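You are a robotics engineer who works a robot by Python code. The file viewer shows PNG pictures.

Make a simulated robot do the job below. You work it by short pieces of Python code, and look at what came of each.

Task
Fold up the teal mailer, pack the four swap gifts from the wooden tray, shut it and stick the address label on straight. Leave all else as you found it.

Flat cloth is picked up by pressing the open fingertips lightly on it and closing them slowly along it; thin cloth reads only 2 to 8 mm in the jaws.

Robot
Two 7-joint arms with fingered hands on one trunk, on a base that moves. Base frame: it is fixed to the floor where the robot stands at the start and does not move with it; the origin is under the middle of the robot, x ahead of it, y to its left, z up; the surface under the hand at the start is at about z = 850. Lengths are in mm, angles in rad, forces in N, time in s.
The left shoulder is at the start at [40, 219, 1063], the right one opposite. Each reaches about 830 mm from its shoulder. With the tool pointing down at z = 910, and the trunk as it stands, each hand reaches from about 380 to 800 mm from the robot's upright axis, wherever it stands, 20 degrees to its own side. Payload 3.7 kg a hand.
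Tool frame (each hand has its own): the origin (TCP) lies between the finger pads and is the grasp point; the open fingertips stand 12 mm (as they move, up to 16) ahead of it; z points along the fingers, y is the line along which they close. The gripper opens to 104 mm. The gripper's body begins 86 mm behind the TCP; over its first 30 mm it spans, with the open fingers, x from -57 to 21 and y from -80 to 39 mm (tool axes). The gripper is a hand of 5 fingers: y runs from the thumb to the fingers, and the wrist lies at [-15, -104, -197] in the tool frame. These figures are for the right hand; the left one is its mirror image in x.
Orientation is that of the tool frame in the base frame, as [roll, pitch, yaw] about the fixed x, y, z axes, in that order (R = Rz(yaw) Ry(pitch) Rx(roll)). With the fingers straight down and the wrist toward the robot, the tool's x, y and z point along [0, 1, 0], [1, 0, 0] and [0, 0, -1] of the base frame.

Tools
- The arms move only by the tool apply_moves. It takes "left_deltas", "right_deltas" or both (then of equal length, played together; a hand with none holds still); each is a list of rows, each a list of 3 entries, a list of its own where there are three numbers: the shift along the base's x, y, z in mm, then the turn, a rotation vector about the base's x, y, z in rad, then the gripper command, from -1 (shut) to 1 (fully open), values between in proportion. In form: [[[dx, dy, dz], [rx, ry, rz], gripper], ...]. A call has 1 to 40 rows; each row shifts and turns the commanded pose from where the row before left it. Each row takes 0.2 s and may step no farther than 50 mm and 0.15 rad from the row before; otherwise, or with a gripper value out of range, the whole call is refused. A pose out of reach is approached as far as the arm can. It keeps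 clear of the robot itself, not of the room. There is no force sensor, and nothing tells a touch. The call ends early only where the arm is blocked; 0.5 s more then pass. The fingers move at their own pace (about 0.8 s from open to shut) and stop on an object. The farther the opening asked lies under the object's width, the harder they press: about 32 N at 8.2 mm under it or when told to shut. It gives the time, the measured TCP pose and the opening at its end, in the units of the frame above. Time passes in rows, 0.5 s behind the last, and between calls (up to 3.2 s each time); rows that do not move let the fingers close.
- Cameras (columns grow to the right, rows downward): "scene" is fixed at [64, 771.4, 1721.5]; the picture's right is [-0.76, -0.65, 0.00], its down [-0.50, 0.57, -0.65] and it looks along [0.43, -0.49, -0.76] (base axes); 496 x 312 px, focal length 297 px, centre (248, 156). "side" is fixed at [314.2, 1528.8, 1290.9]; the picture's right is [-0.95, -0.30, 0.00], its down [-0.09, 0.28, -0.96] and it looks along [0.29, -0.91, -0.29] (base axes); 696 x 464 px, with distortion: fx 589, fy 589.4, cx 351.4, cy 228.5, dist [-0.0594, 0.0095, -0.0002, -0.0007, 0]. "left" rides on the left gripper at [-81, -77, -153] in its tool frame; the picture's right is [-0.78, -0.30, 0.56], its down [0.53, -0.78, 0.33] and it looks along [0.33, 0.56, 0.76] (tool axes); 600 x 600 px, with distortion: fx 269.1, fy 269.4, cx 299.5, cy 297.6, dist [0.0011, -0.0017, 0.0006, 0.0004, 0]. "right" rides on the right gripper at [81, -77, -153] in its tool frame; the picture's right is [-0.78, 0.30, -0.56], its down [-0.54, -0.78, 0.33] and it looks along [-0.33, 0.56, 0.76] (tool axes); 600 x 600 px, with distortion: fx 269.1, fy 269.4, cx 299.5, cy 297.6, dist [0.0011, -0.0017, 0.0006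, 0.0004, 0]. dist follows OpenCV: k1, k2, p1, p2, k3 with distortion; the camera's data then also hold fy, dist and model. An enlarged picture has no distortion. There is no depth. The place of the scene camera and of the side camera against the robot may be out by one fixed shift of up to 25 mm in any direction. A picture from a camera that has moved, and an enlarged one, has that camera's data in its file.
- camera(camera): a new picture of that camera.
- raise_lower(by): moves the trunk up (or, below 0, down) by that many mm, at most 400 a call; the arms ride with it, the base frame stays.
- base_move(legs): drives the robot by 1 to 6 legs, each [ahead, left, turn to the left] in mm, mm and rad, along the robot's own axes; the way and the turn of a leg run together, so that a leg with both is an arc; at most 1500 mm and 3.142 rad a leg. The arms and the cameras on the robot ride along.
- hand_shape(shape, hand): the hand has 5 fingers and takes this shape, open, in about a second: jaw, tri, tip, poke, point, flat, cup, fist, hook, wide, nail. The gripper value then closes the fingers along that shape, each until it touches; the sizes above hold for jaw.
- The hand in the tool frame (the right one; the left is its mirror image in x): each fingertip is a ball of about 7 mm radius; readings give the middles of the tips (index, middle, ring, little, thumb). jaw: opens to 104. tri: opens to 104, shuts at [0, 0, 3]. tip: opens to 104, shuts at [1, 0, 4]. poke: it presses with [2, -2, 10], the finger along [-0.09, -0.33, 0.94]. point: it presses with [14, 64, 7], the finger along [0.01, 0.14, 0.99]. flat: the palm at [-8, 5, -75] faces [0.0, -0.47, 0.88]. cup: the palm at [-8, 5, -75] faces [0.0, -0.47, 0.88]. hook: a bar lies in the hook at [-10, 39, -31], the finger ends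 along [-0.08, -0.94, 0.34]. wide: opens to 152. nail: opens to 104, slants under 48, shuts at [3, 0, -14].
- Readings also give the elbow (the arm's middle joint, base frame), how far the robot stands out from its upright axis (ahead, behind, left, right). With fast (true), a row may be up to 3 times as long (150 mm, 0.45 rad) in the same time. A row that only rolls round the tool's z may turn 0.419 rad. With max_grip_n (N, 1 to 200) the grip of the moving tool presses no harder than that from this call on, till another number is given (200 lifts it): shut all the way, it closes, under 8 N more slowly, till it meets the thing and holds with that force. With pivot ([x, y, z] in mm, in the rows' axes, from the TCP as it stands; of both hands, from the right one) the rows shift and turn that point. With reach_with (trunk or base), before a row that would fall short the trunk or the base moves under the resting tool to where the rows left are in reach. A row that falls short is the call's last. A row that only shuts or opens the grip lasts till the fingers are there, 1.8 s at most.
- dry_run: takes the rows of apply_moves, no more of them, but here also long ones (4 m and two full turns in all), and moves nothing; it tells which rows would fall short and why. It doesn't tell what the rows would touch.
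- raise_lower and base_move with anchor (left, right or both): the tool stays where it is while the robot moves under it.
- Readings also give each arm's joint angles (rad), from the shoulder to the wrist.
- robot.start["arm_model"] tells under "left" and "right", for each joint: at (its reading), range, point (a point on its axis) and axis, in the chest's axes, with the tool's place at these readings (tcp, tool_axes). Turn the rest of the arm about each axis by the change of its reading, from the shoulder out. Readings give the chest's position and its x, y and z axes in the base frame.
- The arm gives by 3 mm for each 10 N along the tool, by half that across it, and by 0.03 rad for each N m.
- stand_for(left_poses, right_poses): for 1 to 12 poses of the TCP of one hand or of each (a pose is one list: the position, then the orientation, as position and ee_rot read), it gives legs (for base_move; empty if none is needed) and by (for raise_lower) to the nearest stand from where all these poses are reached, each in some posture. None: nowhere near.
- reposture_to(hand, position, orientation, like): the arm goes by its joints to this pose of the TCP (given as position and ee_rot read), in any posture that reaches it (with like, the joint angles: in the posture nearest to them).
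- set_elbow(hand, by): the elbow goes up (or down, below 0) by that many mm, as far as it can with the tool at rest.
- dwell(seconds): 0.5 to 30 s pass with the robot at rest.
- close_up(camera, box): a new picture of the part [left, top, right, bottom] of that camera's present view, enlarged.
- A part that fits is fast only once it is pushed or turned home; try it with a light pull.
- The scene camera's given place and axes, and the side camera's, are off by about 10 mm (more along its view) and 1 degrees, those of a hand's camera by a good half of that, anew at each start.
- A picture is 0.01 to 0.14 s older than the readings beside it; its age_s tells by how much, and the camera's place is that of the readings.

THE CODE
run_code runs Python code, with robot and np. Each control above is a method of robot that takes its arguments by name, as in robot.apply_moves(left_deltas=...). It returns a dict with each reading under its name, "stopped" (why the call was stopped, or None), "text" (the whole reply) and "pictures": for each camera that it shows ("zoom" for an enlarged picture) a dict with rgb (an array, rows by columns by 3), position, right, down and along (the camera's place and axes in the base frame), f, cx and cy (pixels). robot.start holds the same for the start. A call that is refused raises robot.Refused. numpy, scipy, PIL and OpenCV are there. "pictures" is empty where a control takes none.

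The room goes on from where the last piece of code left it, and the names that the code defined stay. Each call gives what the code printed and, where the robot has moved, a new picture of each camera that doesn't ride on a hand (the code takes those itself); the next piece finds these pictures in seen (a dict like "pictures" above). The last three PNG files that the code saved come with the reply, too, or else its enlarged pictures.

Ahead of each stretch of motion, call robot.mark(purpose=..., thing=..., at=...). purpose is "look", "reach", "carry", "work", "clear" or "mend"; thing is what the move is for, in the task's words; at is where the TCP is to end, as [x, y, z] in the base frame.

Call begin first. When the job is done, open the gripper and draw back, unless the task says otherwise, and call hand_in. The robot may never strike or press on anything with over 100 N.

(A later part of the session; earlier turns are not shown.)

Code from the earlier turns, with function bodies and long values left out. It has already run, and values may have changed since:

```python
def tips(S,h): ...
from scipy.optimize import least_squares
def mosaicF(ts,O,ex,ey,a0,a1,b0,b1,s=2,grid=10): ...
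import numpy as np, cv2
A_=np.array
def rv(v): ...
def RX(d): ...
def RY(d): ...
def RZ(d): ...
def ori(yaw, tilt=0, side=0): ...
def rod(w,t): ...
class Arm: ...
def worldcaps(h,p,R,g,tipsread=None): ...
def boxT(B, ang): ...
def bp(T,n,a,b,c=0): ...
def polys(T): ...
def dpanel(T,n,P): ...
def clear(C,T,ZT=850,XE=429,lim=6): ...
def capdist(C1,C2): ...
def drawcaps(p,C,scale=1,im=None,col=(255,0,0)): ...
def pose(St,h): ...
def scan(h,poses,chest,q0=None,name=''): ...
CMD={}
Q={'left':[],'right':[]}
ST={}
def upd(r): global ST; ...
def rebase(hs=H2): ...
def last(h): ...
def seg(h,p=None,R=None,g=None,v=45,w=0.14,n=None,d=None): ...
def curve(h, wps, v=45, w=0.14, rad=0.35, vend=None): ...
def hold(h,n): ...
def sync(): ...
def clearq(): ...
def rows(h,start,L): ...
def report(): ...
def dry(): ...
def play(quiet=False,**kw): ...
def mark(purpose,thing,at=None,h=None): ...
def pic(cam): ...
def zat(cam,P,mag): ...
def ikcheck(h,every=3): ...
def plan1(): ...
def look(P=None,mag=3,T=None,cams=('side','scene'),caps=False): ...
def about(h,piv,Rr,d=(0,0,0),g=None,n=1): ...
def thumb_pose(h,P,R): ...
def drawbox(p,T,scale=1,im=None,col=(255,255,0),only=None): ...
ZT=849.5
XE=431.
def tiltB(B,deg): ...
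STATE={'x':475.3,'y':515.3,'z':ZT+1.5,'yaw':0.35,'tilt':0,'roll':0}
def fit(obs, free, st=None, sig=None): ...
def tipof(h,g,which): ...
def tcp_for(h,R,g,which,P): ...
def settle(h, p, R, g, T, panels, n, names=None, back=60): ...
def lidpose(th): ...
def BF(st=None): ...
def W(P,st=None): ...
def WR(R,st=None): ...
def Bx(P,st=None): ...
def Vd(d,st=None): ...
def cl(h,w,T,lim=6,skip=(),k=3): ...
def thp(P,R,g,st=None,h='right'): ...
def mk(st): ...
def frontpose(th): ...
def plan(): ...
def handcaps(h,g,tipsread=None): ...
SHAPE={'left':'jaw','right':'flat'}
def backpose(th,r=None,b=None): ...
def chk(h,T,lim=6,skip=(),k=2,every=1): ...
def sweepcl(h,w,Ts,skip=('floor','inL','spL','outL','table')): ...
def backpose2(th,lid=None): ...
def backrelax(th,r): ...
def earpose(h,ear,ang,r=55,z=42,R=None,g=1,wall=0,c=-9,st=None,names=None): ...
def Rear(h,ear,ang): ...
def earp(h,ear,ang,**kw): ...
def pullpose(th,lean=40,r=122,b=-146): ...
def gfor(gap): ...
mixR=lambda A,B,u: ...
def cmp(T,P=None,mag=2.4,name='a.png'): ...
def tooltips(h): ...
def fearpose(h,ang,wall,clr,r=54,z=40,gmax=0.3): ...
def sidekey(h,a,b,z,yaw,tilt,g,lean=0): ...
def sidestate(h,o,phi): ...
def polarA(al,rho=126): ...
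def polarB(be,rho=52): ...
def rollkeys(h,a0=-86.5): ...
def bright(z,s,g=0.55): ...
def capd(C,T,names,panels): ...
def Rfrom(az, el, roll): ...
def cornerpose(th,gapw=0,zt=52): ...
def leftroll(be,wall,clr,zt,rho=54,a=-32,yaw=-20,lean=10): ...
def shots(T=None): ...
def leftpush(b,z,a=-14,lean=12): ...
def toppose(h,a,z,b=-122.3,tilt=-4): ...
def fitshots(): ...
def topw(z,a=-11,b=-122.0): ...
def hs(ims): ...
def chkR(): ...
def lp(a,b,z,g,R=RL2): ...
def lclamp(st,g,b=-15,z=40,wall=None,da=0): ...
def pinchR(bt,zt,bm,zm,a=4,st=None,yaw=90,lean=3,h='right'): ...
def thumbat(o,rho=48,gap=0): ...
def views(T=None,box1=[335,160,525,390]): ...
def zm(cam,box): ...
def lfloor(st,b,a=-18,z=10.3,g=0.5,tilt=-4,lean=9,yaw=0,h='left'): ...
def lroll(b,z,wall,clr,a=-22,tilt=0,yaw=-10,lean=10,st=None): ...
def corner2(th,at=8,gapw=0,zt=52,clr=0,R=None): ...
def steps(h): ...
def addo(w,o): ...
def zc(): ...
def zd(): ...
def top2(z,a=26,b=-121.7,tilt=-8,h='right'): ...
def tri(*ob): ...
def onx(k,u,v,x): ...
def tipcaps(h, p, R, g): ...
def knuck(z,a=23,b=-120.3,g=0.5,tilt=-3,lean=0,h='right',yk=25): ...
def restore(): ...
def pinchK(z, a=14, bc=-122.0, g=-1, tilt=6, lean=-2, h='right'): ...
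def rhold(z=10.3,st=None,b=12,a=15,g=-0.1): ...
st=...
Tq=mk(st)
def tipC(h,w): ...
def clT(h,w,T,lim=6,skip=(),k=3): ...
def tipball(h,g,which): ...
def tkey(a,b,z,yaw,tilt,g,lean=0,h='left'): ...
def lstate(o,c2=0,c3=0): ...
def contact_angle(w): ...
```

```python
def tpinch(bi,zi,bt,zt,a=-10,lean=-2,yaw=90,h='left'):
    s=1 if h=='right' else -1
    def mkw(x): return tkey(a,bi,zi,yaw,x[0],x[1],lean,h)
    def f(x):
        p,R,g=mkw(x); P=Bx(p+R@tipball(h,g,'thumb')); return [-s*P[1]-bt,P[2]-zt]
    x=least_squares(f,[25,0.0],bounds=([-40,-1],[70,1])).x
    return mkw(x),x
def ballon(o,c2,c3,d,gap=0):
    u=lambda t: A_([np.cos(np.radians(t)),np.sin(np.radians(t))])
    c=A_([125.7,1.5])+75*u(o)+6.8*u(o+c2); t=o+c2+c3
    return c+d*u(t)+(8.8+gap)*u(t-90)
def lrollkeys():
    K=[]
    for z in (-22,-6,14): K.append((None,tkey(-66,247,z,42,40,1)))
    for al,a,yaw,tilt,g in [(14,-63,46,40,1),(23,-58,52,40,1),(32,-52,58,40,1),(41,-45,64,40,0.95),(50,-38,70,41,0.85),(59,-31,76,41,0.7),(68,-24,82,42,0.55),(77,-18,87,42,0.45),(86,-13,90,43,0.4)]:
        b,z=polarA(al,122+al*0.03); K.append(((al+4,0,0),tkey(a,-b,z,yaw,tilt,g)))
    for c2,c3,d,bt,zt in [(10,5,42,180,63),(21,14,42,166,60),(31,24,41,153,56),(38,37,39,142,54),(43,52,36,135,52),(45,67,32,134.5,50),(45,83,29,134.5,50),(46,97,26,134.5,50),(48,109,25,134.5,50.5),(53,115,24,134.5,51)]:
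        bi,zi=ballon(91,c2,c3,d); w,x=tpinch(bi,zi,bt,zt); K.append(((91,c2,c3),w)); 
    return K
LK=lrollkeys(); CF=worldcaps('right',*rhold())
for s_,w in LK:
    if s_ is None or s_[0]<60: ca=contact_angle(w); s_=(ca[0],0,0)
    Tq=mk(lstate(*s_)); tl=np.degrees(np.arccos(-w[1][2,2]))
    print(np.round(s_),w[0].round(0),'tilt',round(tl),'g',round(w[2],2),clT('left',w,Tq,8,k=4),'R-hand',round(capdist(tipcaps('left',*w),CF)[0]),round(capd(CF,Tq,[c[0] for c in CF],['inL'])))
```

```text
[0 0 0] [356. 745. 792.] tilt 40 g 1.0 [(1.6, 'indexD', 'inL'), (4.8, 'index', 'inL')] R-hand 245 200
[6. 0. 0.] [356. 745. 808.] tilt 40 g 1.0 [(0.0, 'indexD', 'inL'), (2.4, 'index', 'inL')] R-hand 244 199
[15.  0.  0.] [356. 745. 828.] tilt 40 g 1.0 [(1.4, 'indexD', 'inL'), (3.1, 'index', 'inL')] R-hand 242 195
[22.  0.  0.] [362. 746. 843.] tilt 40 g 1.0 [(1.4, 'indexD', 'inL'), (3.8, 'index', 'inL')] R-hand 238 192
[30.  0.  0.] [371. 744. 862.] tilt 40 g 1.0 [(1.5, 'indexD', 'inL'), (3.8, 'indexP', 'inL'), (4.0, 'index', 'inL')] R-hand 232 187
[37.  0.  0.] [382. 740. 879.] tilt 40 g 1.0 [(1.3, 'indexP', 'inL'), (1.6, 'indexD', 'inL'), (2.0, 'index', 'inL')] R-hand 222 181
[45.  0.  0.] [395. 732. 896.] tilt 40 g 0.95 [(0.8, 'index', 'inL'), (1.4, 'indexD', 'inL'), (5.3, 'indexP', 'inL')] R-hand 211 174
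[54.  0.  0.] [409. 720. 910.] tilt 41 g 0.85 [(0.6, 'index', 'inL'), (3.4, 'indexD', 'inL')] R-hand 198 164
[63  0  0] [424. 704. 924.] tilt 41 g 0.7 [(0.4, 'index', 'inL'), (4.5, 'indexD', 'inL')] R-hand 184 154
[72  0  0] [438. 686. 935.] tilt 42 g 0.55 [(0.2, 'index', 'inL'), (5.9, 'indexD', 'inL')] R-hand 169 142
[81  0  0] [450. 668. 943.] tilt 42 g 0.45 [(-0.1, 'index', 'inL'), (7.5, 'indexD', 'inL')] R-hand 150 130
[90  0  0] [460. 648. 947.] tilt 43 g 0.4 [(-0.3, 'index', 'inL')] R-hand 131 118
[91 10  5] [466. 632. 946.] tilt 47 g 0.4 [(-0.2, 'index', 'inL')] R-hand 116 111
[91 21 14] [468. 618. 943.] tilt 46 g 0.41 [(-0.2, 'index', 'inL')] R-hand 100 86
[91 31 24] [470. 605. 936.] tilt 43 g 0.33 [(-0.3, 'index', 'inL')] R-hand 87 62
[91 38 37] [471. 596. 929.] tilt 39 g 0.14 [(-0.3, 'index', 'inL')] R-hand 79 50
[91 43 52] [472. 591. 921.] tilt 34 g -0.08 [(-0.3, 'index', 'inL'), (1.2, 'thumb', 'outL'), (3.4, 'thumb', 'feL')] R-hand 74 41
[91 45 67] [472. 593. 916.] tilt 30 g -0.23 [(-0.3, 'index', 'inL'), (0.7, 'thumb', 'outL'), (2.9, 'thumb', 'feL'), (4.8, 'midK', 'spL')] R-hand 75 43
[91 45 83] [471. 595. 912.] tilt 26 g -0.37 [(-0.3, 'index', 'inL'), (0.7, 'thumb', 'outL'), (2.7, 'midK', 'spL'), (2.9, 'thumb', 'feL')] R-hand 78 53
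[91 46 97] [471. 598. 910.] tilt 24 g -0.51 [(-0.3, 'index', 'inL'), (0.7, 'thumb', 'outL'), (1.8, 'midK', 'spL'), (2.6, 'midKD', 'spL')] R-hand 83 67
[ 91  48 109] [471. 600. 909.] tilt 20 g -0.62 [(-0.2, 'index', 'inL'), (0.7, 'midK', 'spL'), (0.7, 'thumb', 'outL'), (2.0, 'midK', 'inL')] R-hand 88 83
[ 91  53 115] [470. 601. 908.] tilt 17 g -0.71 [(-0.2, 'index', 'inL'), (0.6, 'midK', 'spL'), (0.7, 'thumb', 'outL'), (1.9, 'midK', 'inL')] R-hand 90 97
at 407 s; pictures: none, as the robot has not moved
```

```python
clearq()
for ang,clr,dz in [(146,4,2),(128,10,10),(112,18,22),(100,26,36)]:
    w=fearpose('left',ang,85,clr,gmax=0.5); Q['left'].append((w[0]+A_([0,0,dz]),w[1],w[2]))
p1,R1,g1=Q['left'][-1]
PRE=tkey(-92,232,62,30,26,1)
curve('left',[(p1+Vd([-6,14,16]),mixR(R1,PRE[1],0.14),0.65),(0.5*(p1+PRE[0])+A_([0,0,22.]),mixR(R1,PRE[1],0.6),0.9),PRE],v=36,w=0.13)
n1=len(Q['left']); Tb=mk(lstate(0))
for i,w in enumerate(Q['left']): print(i,w[0].round(0),round(w[2],2),cl('left',w,Tb,12,k=3),round(capdist(worldcaps('left',*w),CF)[0]))
REL=list(Q['left'])
curve('left',[tkey(-100,244,15,38,36,1),tkey(-88,247,-21,42,40,1),LK[0][1]],v=28,w=0.13,vend=14)
n2=len(Q['left'])
for i,w in enumerate(Q['left'][n1:]): print(i,w[0].round(0),clT('left',w,Tb,14))
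for s_,w in LK[1:]: Q['left'].append(w)
print(n1,n2,len(Q['left']),steps('left'))
r=dry()
```

```text
0 [412. 561. 900.] -0.31 [(-3.0, 'ringD', 'feL'), (-2.7, 'little', 'feL'), (-2.2, 'littleD', 'feL')] 48
1 [412. 575. 909.] 0.02 [(-5.9, 'ring', 'feL'), (-5.4, 'ringD', 'feL'), (2.0, 'middleD', 'feL')] 63
2 [409. 589. 921.] 0.28 [(-7.5, 'middle', 'feL'), (2.0, 'middleD', 'feL'), (7.0, 'index', 'feL')] 87
3 [403. 599. 937.] 0.47 [(1.4, 'index', 'feL'), (3.2, 'middle', 'feL')] 109
4 [393. 615. 951.] 0.66 [] 133
5 [381. 633. 945.] 0.76 [] 149
6 [369. 651. 938.] 0.85 [] 165
7 [354. 672. 925.] 0.92 [] 185
8 [338. 696. 907.] 0.96 [] 209
9 [321. 720. 888.] 1.0 [] 235
0 [320. 727. 863.] []
1 [320. 734. 838.] []
2 [327. 738. 813.] [(9.2, 'index', 'inL')]
3 [339. 742. 793.] [(12.0, 'indexD', 'inL'), (12.5, 'index', 'inL')]
4 [356. 745. 792.] [(1.6, 'indexD', 'inL'), (4.8, 'index', 'inL'), (11.7, 'midKP', 'inL')]
10 15 36 (np.float64(34.589642470722495), np.float64(0.12490704225538707))
36 rows: left hand would fall short: row 7, 8, 9, 10, 11, 12, 13 (row 7: joint 4 at its end (1 is at the shoulder); short by 23.0 mm and 0.122 rad; another posture of the arm reaches the last pose; with reach_with the robot looks for a place from which the rows are in reach)
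left fingertips at the last pose, as now bent (base frame): [[467.0, 586.0, 910.0], [484.0, 586.0, 911.0], [499.0, 591.0, 914.0], [513.0, 595.0, 926.0], [468.0, 611.0, 904.0]]
at 408 s; pictures: scene, side
```

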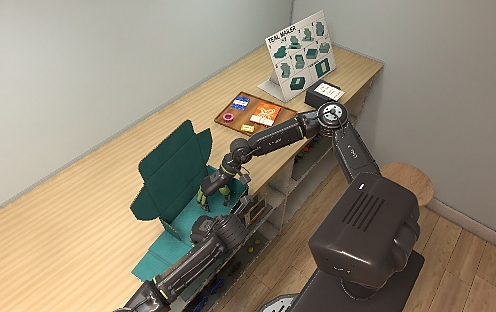

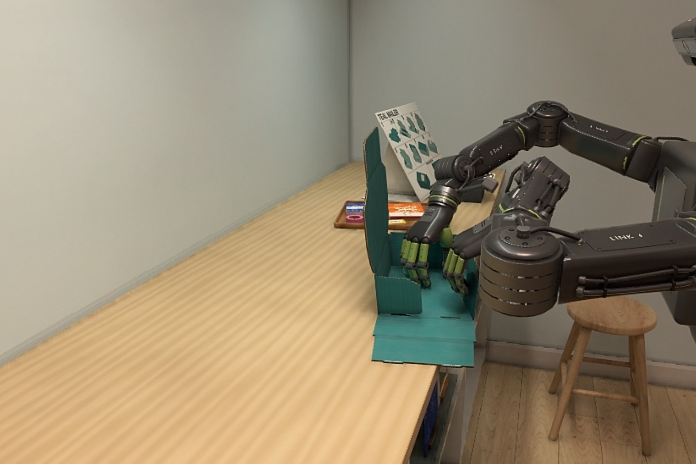

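```python
def lrollkeys(y0=62,t0=40):
    K=[]
    for z,b in ((-22,268),(-6,268),(14,266)): K.append((None,tkey(-60,b,z,y0,t0,1)))
    for al,a,u,tilt,g,rho in [(14,-58,0.05,t0,1,139),(23,-55,0.15,t0,1,136),(32,-50,0.27,t0,1,133),(41,-44,0.4,40,0.95,130),(50,-37,0.53,41,0.85,127),(59,-30,0.66,41,0.7,125),(68,-24,0.79,42,0.55,124.5),(77,-18,0.91,42,0.45,124.5),(86,-13,1,43,0.4,124.6)]:
        b,z=polarA(al,rho); K.append(((al+4,0,0),tkey(a,-b,z,y0+(90-y0)*u,tilt,g)))
    for c2,c3,d,bt,zt in [(10,5,42,180,65),(21,14,42,166,60),(31,24,41,153,56),(38,37,39,142,54),(43,52,36,135,52),(45,67,32,134.5,50),(45,83,29,134.5,50),(46,97,26,134.5,50),(48,109,25,134.5,50),(53,115,24,134.5,49.5)]:
        bi,zi=ballon(91,c2,c3,d); w,x=tpinch(bi,zi,bt,zt); K.append(((91,c2,c3),w)); 
    return K
def build(y0,t0=40):
    global LK,PRE,n1,n2
    LK=lrollkeys(y0,t0); clearq(); Q['left']+=REL[:4]
    PRE=tkey(-66,268,66,y0-14,t0-16,1)
    curve('left',[(p1+Vd([-4,16,16]),mixR(R1,PRE[1],0.14),0.65),(0.5*(p1+PRE[0])+A_([0,0,22.]),mixR(R1,PRE[1],0.6),0.9),PRE],v=36,w=0.14)
    n1=len(Q['left'])
    curve('left',[tkey(-70,296,22,y0-3,t0-5,1),tkey(-66,296,-19,y0,t0,1),LK[0][1]],v=28,w=0.14,vend=14)
    n2=len(Q['left'])
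    for s_,w in LK[1:]: Q['left'].append(w)
for y0 in (58,68,78):
    build(y0); print(y0,n1,n2,len(Q['left']),steps('left')); 
    if len(Q['left'])>40: Q['left']=Q['left'][:40]
    r=dry()
```

```text
58 11 17 38 (np.float64(33.821780390992785), np.float64(0.13152914596497167))
38 rows: left hand would fall short: row 7, 8, 9, 10, 11, 12 (row 7: joint 4 at its end (1 is at the shoulder); short by 4.0 mm and 0.017 rad; another posture of the arm reaches the last pose; with reach_with the robot looks for a place from which the rows are in reach)
left fingertips at the last pose, as now bent (base frame): [[466.0, 586.0, 910.0], [484.0, 586.0, 911.0], [499.0, 591.0, 914.0], [513.0, 596.0, 926.0], [468.0, 611.0, 903.0]]
68 12 18 39 (np.float64(32.09322574007582), np.float64(0.1300699329753618))
39 rows: left hand would fall short: row 16, 17, 18 (row 16: joint 3, 5 at its end (1 is at the shoulder); short by 13.0 mm and 0.035 rad; another posture of the arm reaches the last pose; with reach_with the robot looks for a place from which the rows are in reach)
left fingertips at the last pose, as now bent (base frame): [[466.0, 586.0, 910.0], [484.0, 586.0, 911.0], [499.0, 591.0, 914.0], [513.0, 596.0, 926.0], [468.0, 611.0, 903.0]]
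78 13 19 40 (np.float64(29.022383410747693), np.float64(0.13253692893729171))
40 rows: left hand would fall short: row 16, 17, 18, 19 (row 16: joint 3, 5 at its end (1 is at the shoulder); short by 5.0 mm and 0.017 rad; another posture of the arm reaches the last pose; with reach_with the robot looks for a place from which the rows are in reach)
left fingertips at the last pose, as now bent (base frame): [[467.0, 586.0, 910.0], [484.0, 586.0, 911.0], [499.0, 591.0, 914.0], [513.0, 596.0, 926.0], [468.0, 611.0, 903.0]]
at 408 s; pictures: scene, side
```

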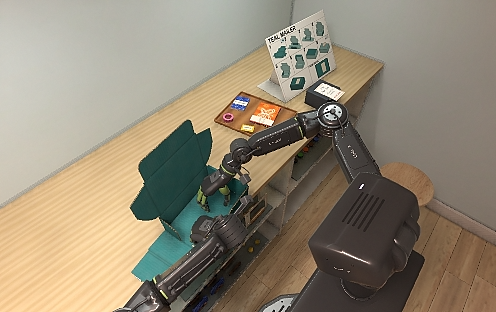

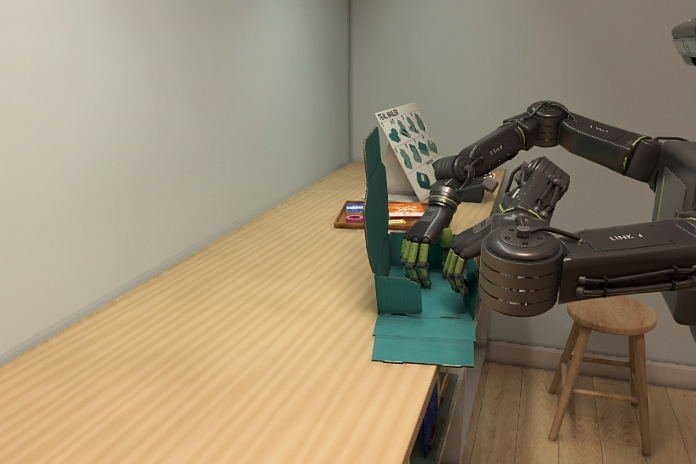

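```python
import io,contextlib
def qdry():
    with contextlib.redirect_stdout(io.StringIO()): r=dry()
    return r['text'].split('\n')[0][:170]
def build(y0,t0=40,dy=5,dt=12):
    global LK,PRE,n1,n2
    LK=lrollkeys(y0,t0); clearq(); Q['left']+=REL[:4]
    PRE=tkey(-52,268,66,y0-dy,t0-dt,1)
    curve('left',[(p1+Vd([-2,16,16]),mixR(R1,PRE[1],0.14),0.65),(0.5*(p1+PRE[0])+A_([0,0,22.]),mixR(R1,PRE[1],0.6),0.9),PRE],v=36,w=0.14)
    n1=len(Q['left'])
    curve('left',[tkey(-58,295,22,y0-1,t0-4,1),tkey(-61,295,-19,y0,t0,1),LK[0][1]],v=28,w=0.14,vend=14)
    n2=len(Q['left'])
    for s_,w in LK[1:]: Q['left'].append(w)
for y0,t0 in ((62,34),(68,34),(62,30),(70,30),(78,32)):
    build(y0,t0); n=len(Q['left'])
    if n>40: Q['left']=Q['left'][:40]
    print(y0,t0,n1,n2,n,qdry())
```

```text
62 34 12 17 38 left hand would fall short: row 17, 23, 24, 25, 26, 27, 28, 29, 30 (row 17: joint 3, 5 at its end (1 is at the shoulder); short by 19.0 mm and 0.0 rad; another posture of
68 34 13 18 39 left hand would fall short: row 17, 18 (row 17: joint 3, 5 at its end (1 is at the shoulder); short by 10.0 mm and 0.017 rad; another posture of the arm reaches the last 
62 30 12 17 38 every row is in reach
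70 30 13 18 39 every row is in reach
78 32 14 19 40 every row is in reach
at 408 s; pictures: scene, side
```

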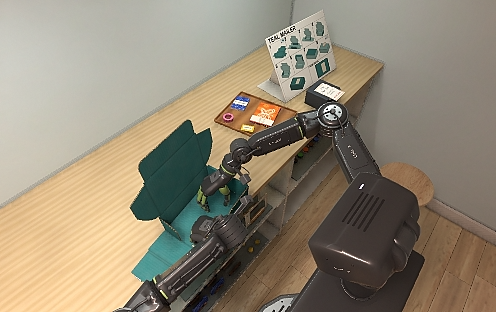

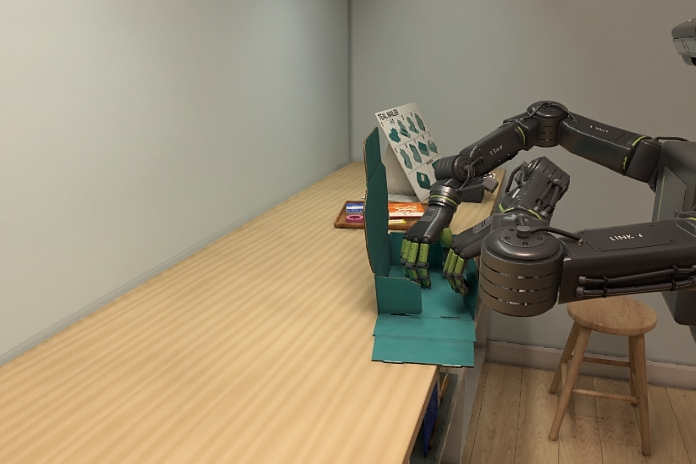

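```python
def lrollkeys(y0=70,t0=30):
    K=[]
    for z,b in ((-25,269),(-8,268),(12,266)): K.append((None,tkey(-60,b,z,y0,t0,1)))
    for al,a,u,tilt,g,rho in [(13,-58,0.05,t0+1,1,139),(22,-55,0.15,t0+3,1,136),(31,-50,0.27,t0+5,1,133),(40,-44,0.4,37,0.95,130),(49,-37,0.53,39,0.85,127),(58.5,-30,0.66,40,0.7,125),(68,-24,0.79,41,0.55,124.5),(77,-18,0.91,42,0.45,124.5),(86,-13,1,43,0.4,124.6)]:
        b,z=polarA(al,rho); K.append(((al+4,0,0),tkey(a,-b,z,y0+(90-y0)*u,tilt,g)))
    for c2,c3,d,bt,zt in [(10,5,42,180,67),(21,14,42,166,62),(31,24,41,153,56),(38,37,39,142,54),(43,52,36,135,52),(45,67,32,134.5,50),(45,83,29,134.5,50),(46,97,26,134.5,50),(48,109,25,134.5,50),(53,115,24,134.5,49.5)]:
        bi,zi=ballon(91,c2,c3,d); w,x=tpinch(bi,zi,bt,zt); K.append(((91,c2,c3),w)); 
    return K
def build(y0=70,t0=30,dy=8,dt=10):
    global LK,PRE,n1,n2
    LK=lrollkeys(y0,t0); clearq(); Q['left']+=REL[:4]
    PRE=tkey(-54,272,60,y0-dy,t0-dt,1)
    curve('left',[(p1+Vd([-2,16,16]),mixR(R1,PRE[1],0.14),0.65),(0.5*(p1+PRE[0])+A_([0,0,22.]),mixR(R1,PRE[1],0.6),0.9),PRE],v=36,w=0.145)
    n1=len(Q['left'])
    curve('left',[tkey(-58,296,20,y0-2,t0-3,1),tkey(-61,295,-21,y0,t0,1),LK[0][1]],v=28,w=0.14,vend=14)
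    n2=len(Q['left'])
    for s_,w in LK[1:]: Q['left'].append(w)
build(); print(n1,n2,len(Q['left']),steps('left'),qdry())
for i,w in enumerate(Q['left'][:n1]): print(i,w[0].round(0),round(w[2],2),cl('left',w,Tb,12,k=2))
for i,w in enumerate(Q['left'][n1:n2]): print(i,w[0].round(0),clT('left',w,Tb,14))
for s_,w in LK[:12]:
    ca=contact_angle(w); print(ca,clT('left',w,mk(lstate(ca[0])),12,k=4))
```

```text
12 17 38 (np.float64(33.342986837249775), np.float64(0.14287283225361053)) left hand would fall short: row 17 (row 17: joint 3, 5 at its end (1 is at the shoulder); short by 7.0 mm and 0.0 rad; another posture of the arm reaches the last pose; w
0 [412. 561. 900.] -0.31 [(-3.0, 'ringD', 'feL'), (-2.7, 'little', 'feL')]
1 [412. 575. 909.] 0.02 [(-5.9, 'ring', 'feL'), (-5.4, 'ringD', 'feL')]
2 [409. 589. 921.] 0.28 [(-7.5, 'middle', 'feL'), (2.0, 'middleD', 'feL')]
3 [403. 599. 937.] 0.47 [(1.4, 'index', 'feL'), (3.2, 'middle', 'feL')]
4 [399. 614. 951.] 0.63 []
5 [396. 634. 949.] 0.71 []
6 [393. 656. 945.] 0.78 []
7 [389. 678. 940.] 0.84 []
8 [386. 702. 932.] 0.9 []
9 [381. 731. 920.] 0.94 []
10 [376. 761. 906.] 0.97 []
11 [370. 790. 892.] 1.0 []
0 [370. 802. 869.] []
1 [369. 813. 846.] [(12.4, 'index', 'inL')]
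2 [369. 814. 820.] [(5.1, 'index', 'inL')]
3 [370. 804. 800.] [(10.6, 'indexD', 'inL'), (11.4, 'index', 'inL'), (12.5, 'litKP', 'table')]
4 [374. 787. 798.] [(1.1, 'indexD', 'inL'), (5.4, 'index', 'inL'), (9.1, 'litKP', 'table')]
(0, None) [(1.1, 'indexD', 'inL'), (5.4, 'index', 'inL'), (9.1, 'litKP', 'table'), (9.3, 'indexP', 'inL')]
(np.float64(6.0), 'indexD') [(0.3, 'indexD', 'inL'), (4.4, 'index', 'inL'), (9.5, 'indexP', 'inL')]
(np.float64(13.0), 'indexD') [(0.0, 'indexD', 'inL'), (3.1, 'index', 'inL'), (11.0, 'indexP', 'inL')]
(np.float64(21.0), 'indexD') [(2.4, 'indexD', 'inL'), (4.8, 'index', 'inL')]
(np.float64(28.0), 'indexD') [(0.5, 'indexD', 'inL'), (2.2, 'index', 'inL')]
(np.float64(36.0), 'indexD') [(1.6, 'indexD', 'inL'), (2.5, 'index', 'inL'), (11.8, 'indexP', 'inL')]
(np.float64(44.0), 'index') [(1.2, 'index', 'inL'), (1.5, 'indexD', 'inL'), (10.3, 'indexP', 'inL')]
(np.float64(53.0), 'index') [(0.8, 'index', 'inL'), (3.3, 'indexD', 'inL')]
(np.float64(63.0), 'index') [(1.5, 'index', 'inL'), (5.6, 'indexD', 'inL')]
(np.float64(72.0), 'index') [(0.2, 'index', 'inL'), (5.8, 'indexD', 'inL')]
(np.float64(82.0), 'index') [(2.1, 'index', 'inL'), (9.9, 'indexD', 'inL')]
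(np.float64(91.0), 'index') [(1.8, 'index', 'inL'), (11.9, 'indexD', 'inL')]
at 408 s; pictures: scene, side
```

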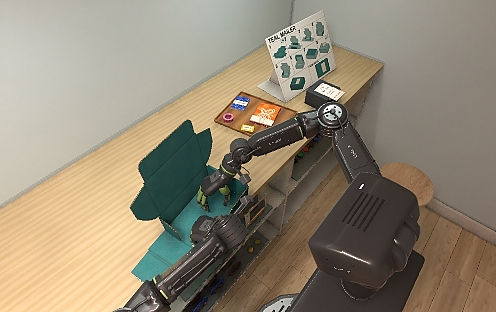

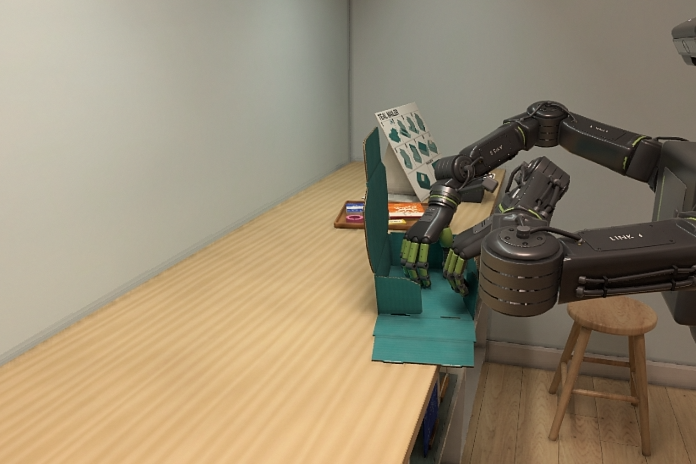

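```python
Q['left']=Q['left'][:n1]
print(qdry())
mark('reach','mailer: left side panel',h='left')
r=play(max_grip_n=20)
assert not r['stopped']
r=robot.hand_shape(shape='tip',hand='left'); upd(r); SHAPE['left']='tip'
CMD['left']=(CMD['left'][0],CMD['left'][1],1.0)
print(ST['left_fingertips'],ST['left_joint angles'])
views(mk(lstate(0)))
```

```text
every row is in reach
l at [372.2 788.2 893.6] off [ 1.8 -2.3  1.5] [-0.  -0.   0.2] w 97.8 q [ 1.15  1.71 -1.28  2.17  2.25 -0.62 -0.88] elb [15.3, 1039.1, 1086.3]
r at [492.1 455.1 866.5] off [ 2.8  1.9 10.1] [ 1.  -1.3 -0.1] w 46.7 q [ 1.86  0.64 -2.01  1.68 -1.07  0.65  2.98] elb [305.7, 116.0, 1135.0]
t 411.2 stopped None chest [2.4, 507.4, 1067.0]
[[0.1, 54.3, 4.3], [9.0, -3.1, -42.8], [25.6, -7.6, -51.0], [36.4, -9.4, -55.6], [-0.2, -60.0, 0.5]] [1.148, 1.705, -1.276, 2.169, 2.253, -0.62, -0.876]
at 412 s; pictures: scene, side, a.png, b.png
```

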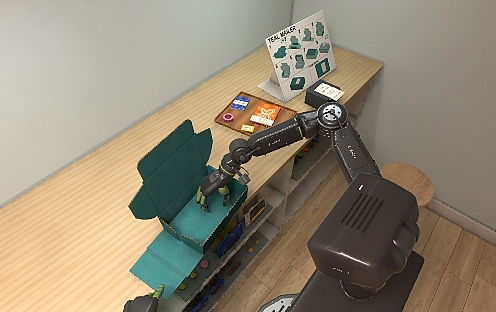

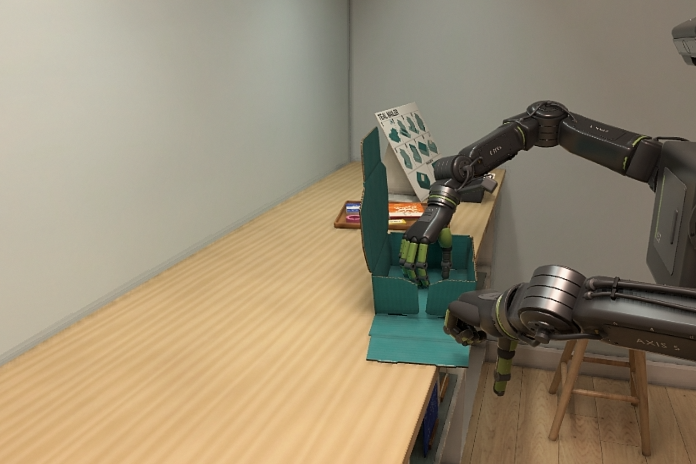

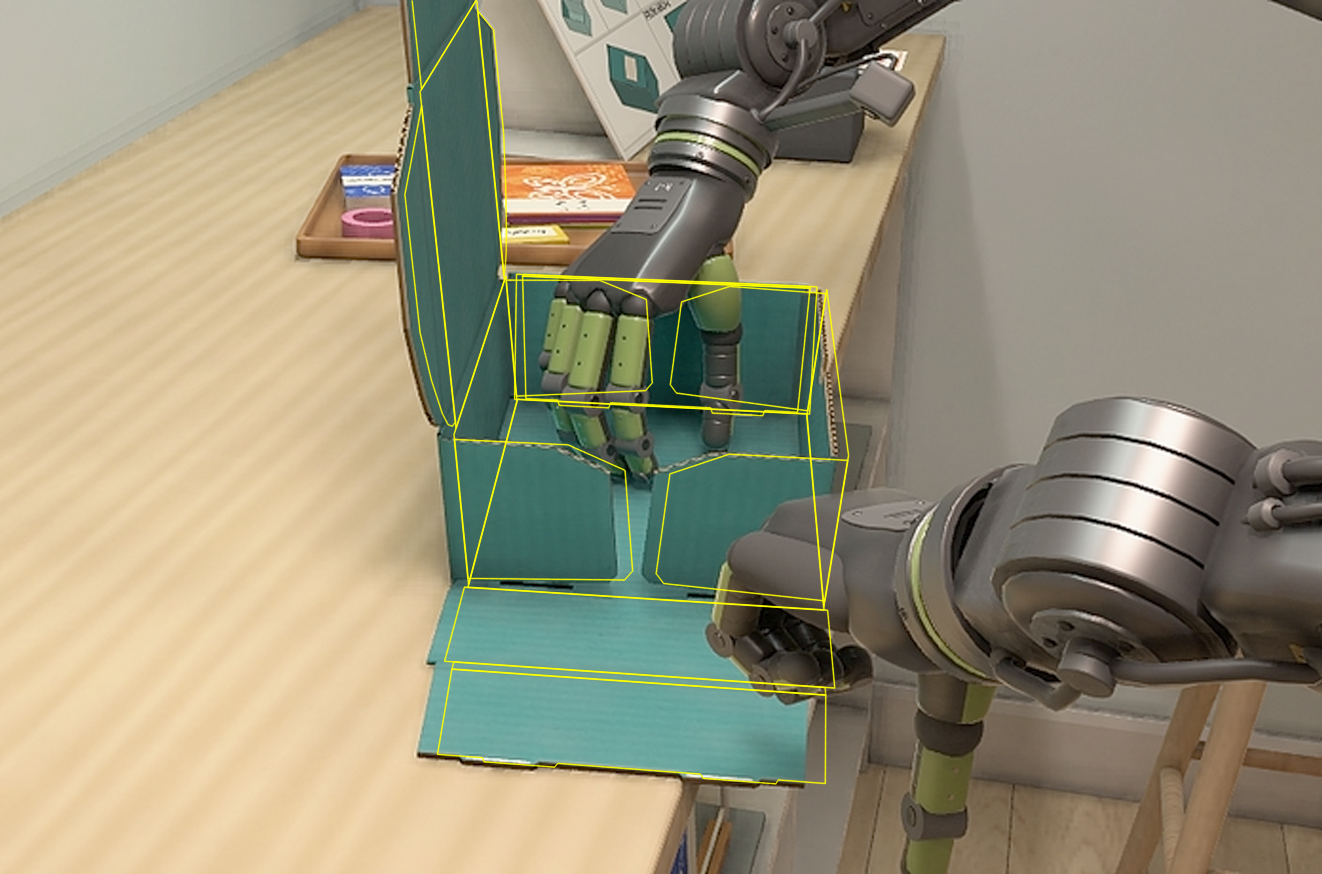

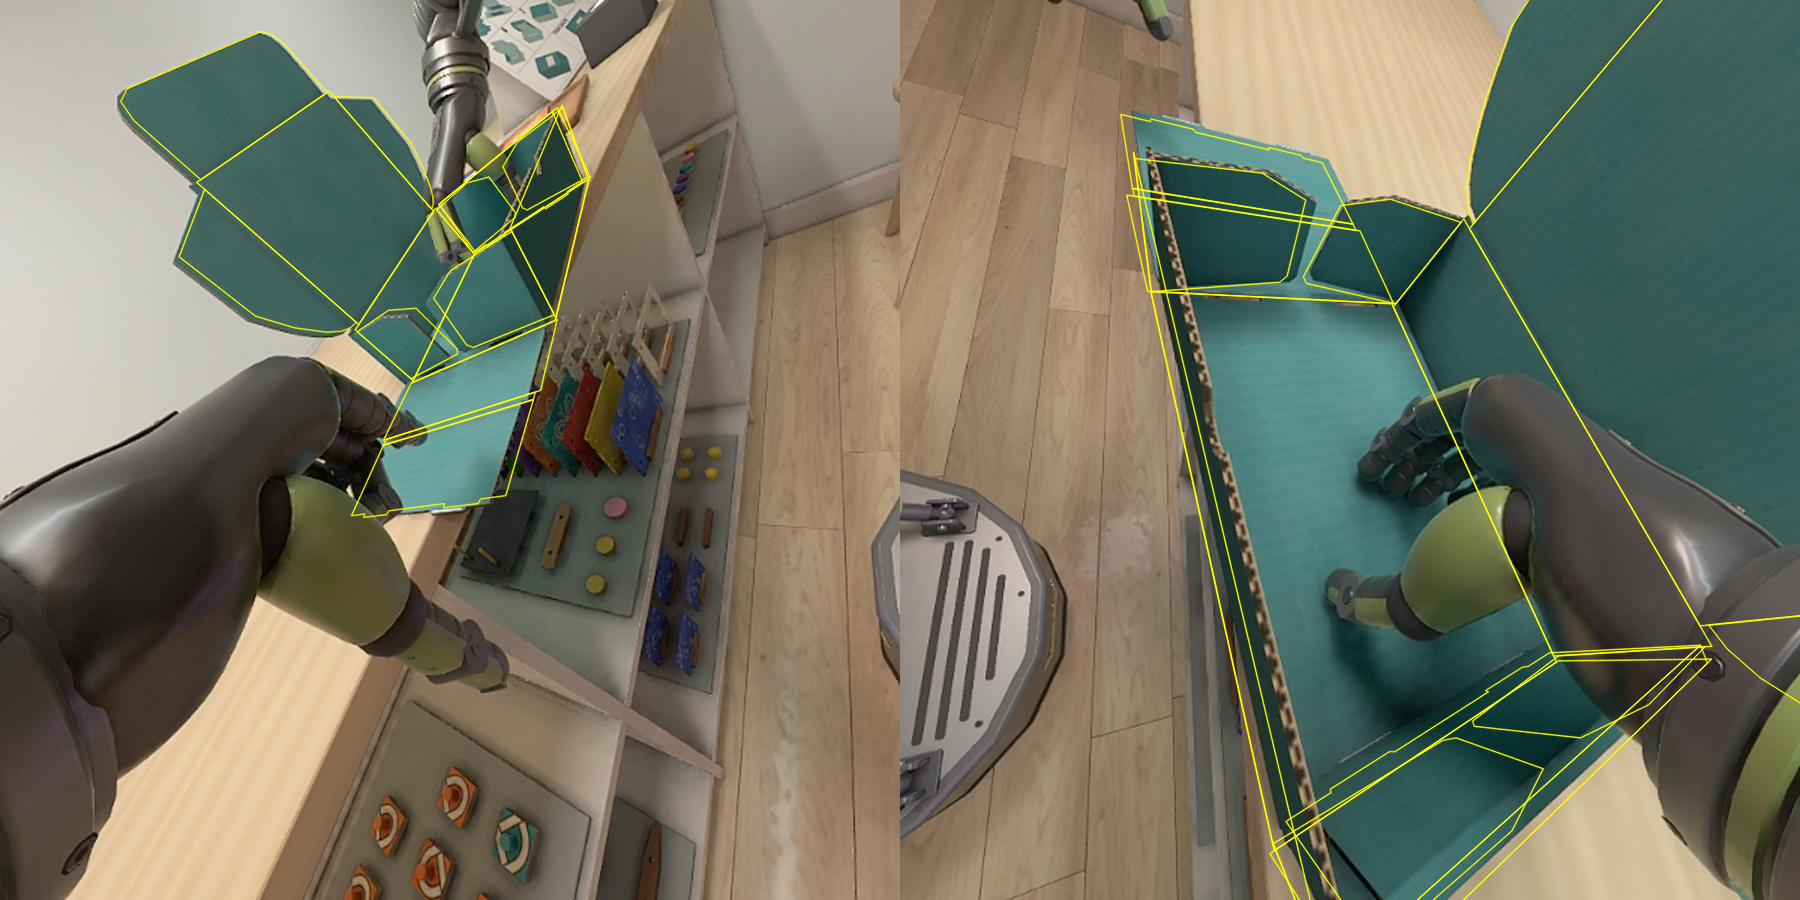

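```python
st=fit([('z1',418,753,'inL',76,280.6),('z1',805,783,'inL',-76,280.6),('z1',427,661,'outL',83,200.8),('z1',500,582,'floor',60,119.3),('z1',573,587,'floor',26.5,119.3),('z1',688,595,'floor',-26.5,119.3),('z1',515,399,'floor',80,-121),('z1',807,413,'floor',-80,-121),('z1',612,578,'beL',89,200,-1.5),('z1',612,470,'beL',138.5,200,0),('z1',652,473,'feL',-138.5,200,0),('z1',648,582,'feL',-89,200,-1.5),('z1',833,459,'front',-156.4,122.6,0),('z1',442,436,'back',156.4,122.6,0),('r',1152-900,152,'front',-156.4,122.6,0),('r',1316-900,203,'feL',-138.5,200,0),('r',1347-900,205,'beL',138.5,200,0)],['x','y','yaw','front','back','feL','beL'],STATE)
STATE.update(st)
def tipball(h,g,which):
    s=1 if h=='right' else -1; u=(g+1)/2
    return A_([s*1.4*(1-u),7+47.3*u,3.5+0.8*u]) if which=='index' else A_([s*1.3*(1-u),-7.5-52.5*u,0.3])
def tipcaps(h,p,R,g):
    sh=SHAPE[h]; SHAPE[h]='jaw'; C=worldcaps(h,p,R,g); d=R@(tipball(h,g,'index')-tipof(h,g,'index')); SHAPE[h]=sh; s=1 if h=='right' else -1; u=(g+1)/2
    C=[c for c in C if not (c[0][:4] in('midd','ring','litt') and not c[0].endswith('M'))]
    wt={'index':(1,0.8),'indexD':(0.8,0.5),'indexP':(0.5,0)}
    C=[(n,a+d*wt.get(n,(0,0))[0],b+d*wt.get(n,(0,0))[1],r) for n,a,b,r in C]
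    for nm,x,dz in (('midK',-10,0),('ringK',-27,-4),('litK',-42,-13)):
        P=[p+R@A_([s*x,y,z+dz]) for y,z in ((20,-82-dz*0.7),(31+7*u,-32),(2+8*u,-32+6*u),(-3,-55+12*u))]
        C+=[(nm+'P',P[0],P[1],9.),(nm,P[1],P[2],7.8),(nm+'D',P[2],P[3],7.5)]
    return C
def lstate(o,c2=0,c3=0):
    st=dict(STATE,outL=o,spL=c2,inL=c3)
    if o>55:
        for k in ('feL','beL'): st[k]=max(st[k],float(np.interp(o,[55,88],[85,90])))
    return st
Tb=mk(lstate(0))
def build2(y0=70,t0=28,a0=-66):
    global LK,n2
    LK=lrollkeys(y0,t0); 
    for i in range(5):
        w=LK[i][1]; LK[i]=(LK[i][0],(w[0]+Vd([(a0+60)*(1,1,1,0.8,0.4)[i],0,0]),w[1],w[2]))
    clearq()
    curve('left',[tkey(a0+1,297,20,y0-3,t0-3,1),tkey(a0-1,296,-21,y0,t0,1),LK[0][1]],v=28,w=0.14,vend=14)
    n2=len(Q['left'])
    for s_,w in LK[1:]: Q['left'].append(w)
for y0,t0 in ((70,28),(74,28),(66,27)):
    build2(y0,t0); print(y0,t0,n2,len(Q['left']),steps('left'),qdry())
build2(70,28)
for i,w in enumerate(Q['left'][:n2]): print(i,w[0].round(0),clT('left',w,Tb,14))
CF=worldcaps('right',*pose(ST,'right'),-0.1)
for s_,w in LK:
    if s_ is None or s_[0]<60: ca=contact_angle(w); s_=(ca[0],0,0)
    Tq=mk(lstate(*s_)); tl=np.degrees(np.arccos(-w[1][2,2]))
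    print(np.round(s_),w[0].round(0),'tilt',round(tl),'g',round(w[2],2),clT('left',w,Tq,10,k=4),round(capd(CF,Tq,[c[0] for c in CF],['inL'])))
```

```text
{'x': 500.2, 'y': 487.0, 'yaw': 7.7, 'front': 85.9, 'back': 84.7, 'feL': 86.2, 'beL': 85.2} res [1.1 0.5 1.2 1.  0.4 0.6 0.7 3.8 3.5 1.  1.7 3.3 0.8 0.7 1.3 0.2 0.4]
70 28 5 26 (np.float64(26.02843899388279), np.float64(0.08326017063713137)) every row is in reach
74 28 5 26 (np.float64(25.956116191043122), np.float64(0.09795377149240407)) every row is in reach
66 27 5 26 (np.float64(26.088557213341105), np.float64(0.10285339642826156)) every row is in reach
0 [370. 804. 871.] []
1 [370. 815. 848.] [(13.0, 'index', 'inL')]
2 [371. 816. 823.] [(9.1, 'index', 'inL')]
3 [373. 805. 805.] [(9.1, 'indexD', 'inL'), (10.0, 'index', 'inL'), (11.2, 'litKP', 'table')]
4 [376. 789. 803.] [(-1.6, 'indexD', 'inL'), (4.3, 'index', 'inL'), (7.5, 'litKP', 'table')]
[1. 0. 0.] [376. 789. 803.] tilt 28 g 1.0 [(0.2, 'indexD', 'inL'), (6.9, 'index', 'inL'), (7.5, 'litKP', 'table'), (8.0, 'indexP', 'inL')] 202
[8. 0. 0.] [376. 788. 820.] tilt 28 g 1.0 [(1.7, 'indexD', 'inL'), (8.3, 'indexP', 'inL'), (8.5, 'index', 'inL')] 200
[15.  0.  0.] [376. 786. 840.] tilt 28 g 1.0 [(1.9, 'indexD', 'inL'), (7.1, 'index', 'inL')] 197
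[22.  0.  0.] [381. 782. 858.] tilt 29 g 1.0 [(2.3, 'indexD', 'inL'), (6.0, 'index', 'inL')] 194
[29.  0.  0.] [389. 773. 876.] tilt 31 g 1.0 [(0.7, 'indexD', 'inL'), (3.3, 'index', 'inL')] 190
[37.  0.  0.] [400. 762. 892.] tilt 33 g 1.0 [(1.7, 'indexD', 'inL'), (3.5, 'index', 'inL')] 184
[44.  0.  0.] [411. 747. 905.] tilt 37 g 0.95 [(0.4, 'indexD', 'inL'), (1.1, 'index', 'inL'), (9.3, 'indexP', 'inL')] 177
[53.  0.  0.] [423. 729. 917.] tilt 39 g 0.85 [(0.8, 'index', 'inL'), (2.2, 'indexD', 'inL')] 167
[62.  0.  0.] [435. 710. 929.] tilt 40 g 0.7 [(0.4, 'index', 'inL'), (3.5, 'indexD', 'inL')] 156
[72  0  0] [446. 689. 939.] tilt 41 g 0.55 [(0.1, 'index', 'inL'), (5.1, 'indexD', 'inL')] 144
[81  0  0] [457. 670. 946.] tilt 42 g 0.45 [(-0.1, 'index', 'inL'), (7.0, 'indexD', 'inL')] 132
[90  0  0] [465. 650. 949.] tilt 43 g 0.4 [(-0.3, 'index', 'inL'), (9.1, 'indexD', 'inL')] 120
[91 10  5] [471. 635. 949.] tilt 47 g 0.39 [(-0.2, 'index', 'inL')] 114
[91 21 14] [472. 620. 945.] tilt 47 g 0.43 [(-0.3, 'index', 'inL')] 88
[91 31 24] [474. 607. 937.] tilt 45 g 0.38 [(-0.3, 'index', 'inL')] 65
[91 38 37] [476. 598. 929.] tilt 41 g 0.18 [(-0.3, 'index', 'inL'), (6.5, 'thumb', 'outL'), (8.7, 'thumb', 'feL')] 52
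[91 43 52] [476. 594. 921.] tilt 37 g -0.04 [(-0.3, 'index', 'inL'), (-0.3, 'thumb', 'outL'), (1.9, 'thumb', 'feL'), (8.3, 'midK', 'inL')] 42
[91 45 67] [476. 595. 915.] tilt 33 g -0.19 [(-0.7, 'thumb', 'outL'), (-0.3, 'index', 'inL'), (1.6, 'thumb', 'feL'), (3.8, 'midK', 'spL')] 45
[91 45 83] [476. 598. 912.] tilt 29 g -0.34 [(-0.5, 'thumb', 'outL'), (-0.3, 'index', 'inL'), (1.4, 'midK', 'spL'), (1.7, 'midKD', 'spL')] 55
[91 46 97] [476. 601. 909.] tilt 27 g -0.48 [(-0.4, 'thumb', 'outL'), (-0.3, 'index', 'inL'), (1.0, 'midK', 'spL'), (1.4, 'midKD', 'spL')] 68
[ 91  48 109] [475. 603. 907.] tilt 24 g -0.6 [(-0.2, 'index', 'inL'), (-0.2, 'thumb', 'outL'), (0.4, 'midK', 'spL'), (1.5, 'midKD', 'spL')] 85
[ 91  53 115] [475. 605. 906.] tilt 24 g -0.69 [(-0.2, 'index', 'inL'), (-0.2, 'thumb', 'outL'), (0.6, 'midK', 'spL'), (1.7, 'midK', 'inL')] 99
at 415 s; pictures: scene, side
```

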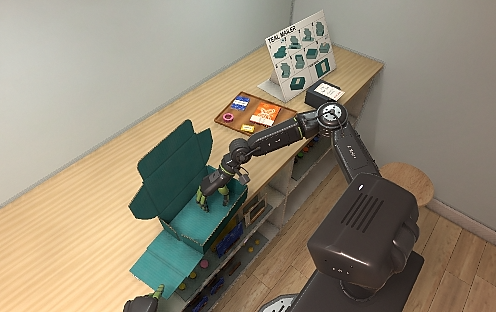

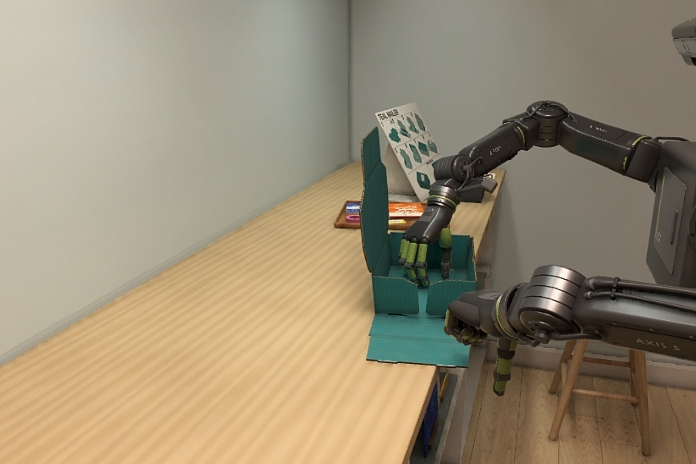

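```python
build2(70,28,-64)
ALL=list(Q['left']); Q['left']=ALL[:n2+12]
print(steps('left'),qdry())
mark('work','mailer: raise the left side wall',h='left')
r=play(max_grip_n=22)
print(Bx(tips(ST,'left')).round(1))
views(mk(lstate(91,10,5)))
```

```text
(np.float64(26.02843899388279), np.float64(0.08326017063713137)) every row is in reach
l at [470.7 635.2 951.2] off [0.2 0.7 2.2] [-0.1 -0.1  0.2] w 74.6 q [ 1.06  1.05 -1.07  1.7   2.7  -0.85 -1.4 ] elb [195.8, 989.7, 990.9]
r at [493.4 454.8 867. ] off [ 4.1  1.6 10.6] [ 1.  -1.3 -0.1] w 46.9 q [ 1.86  0.64 -2.01  1.68 -1.07  0.65  2.98] elb [305.7, 116.0, 1135.0]
t 420.6 stopped None chest [2.7, 504.7, 1067.3]
[[ -9.9 112.9 141. ]
 [ -2.4 188.3 130.6]
 [ 13.8 196.3 134.8]
 [ 24.3 203.  139.1]
 [ -9.4 179.   67.4]]
at 421 s; pictures: scene, side, a.png, b.png
```

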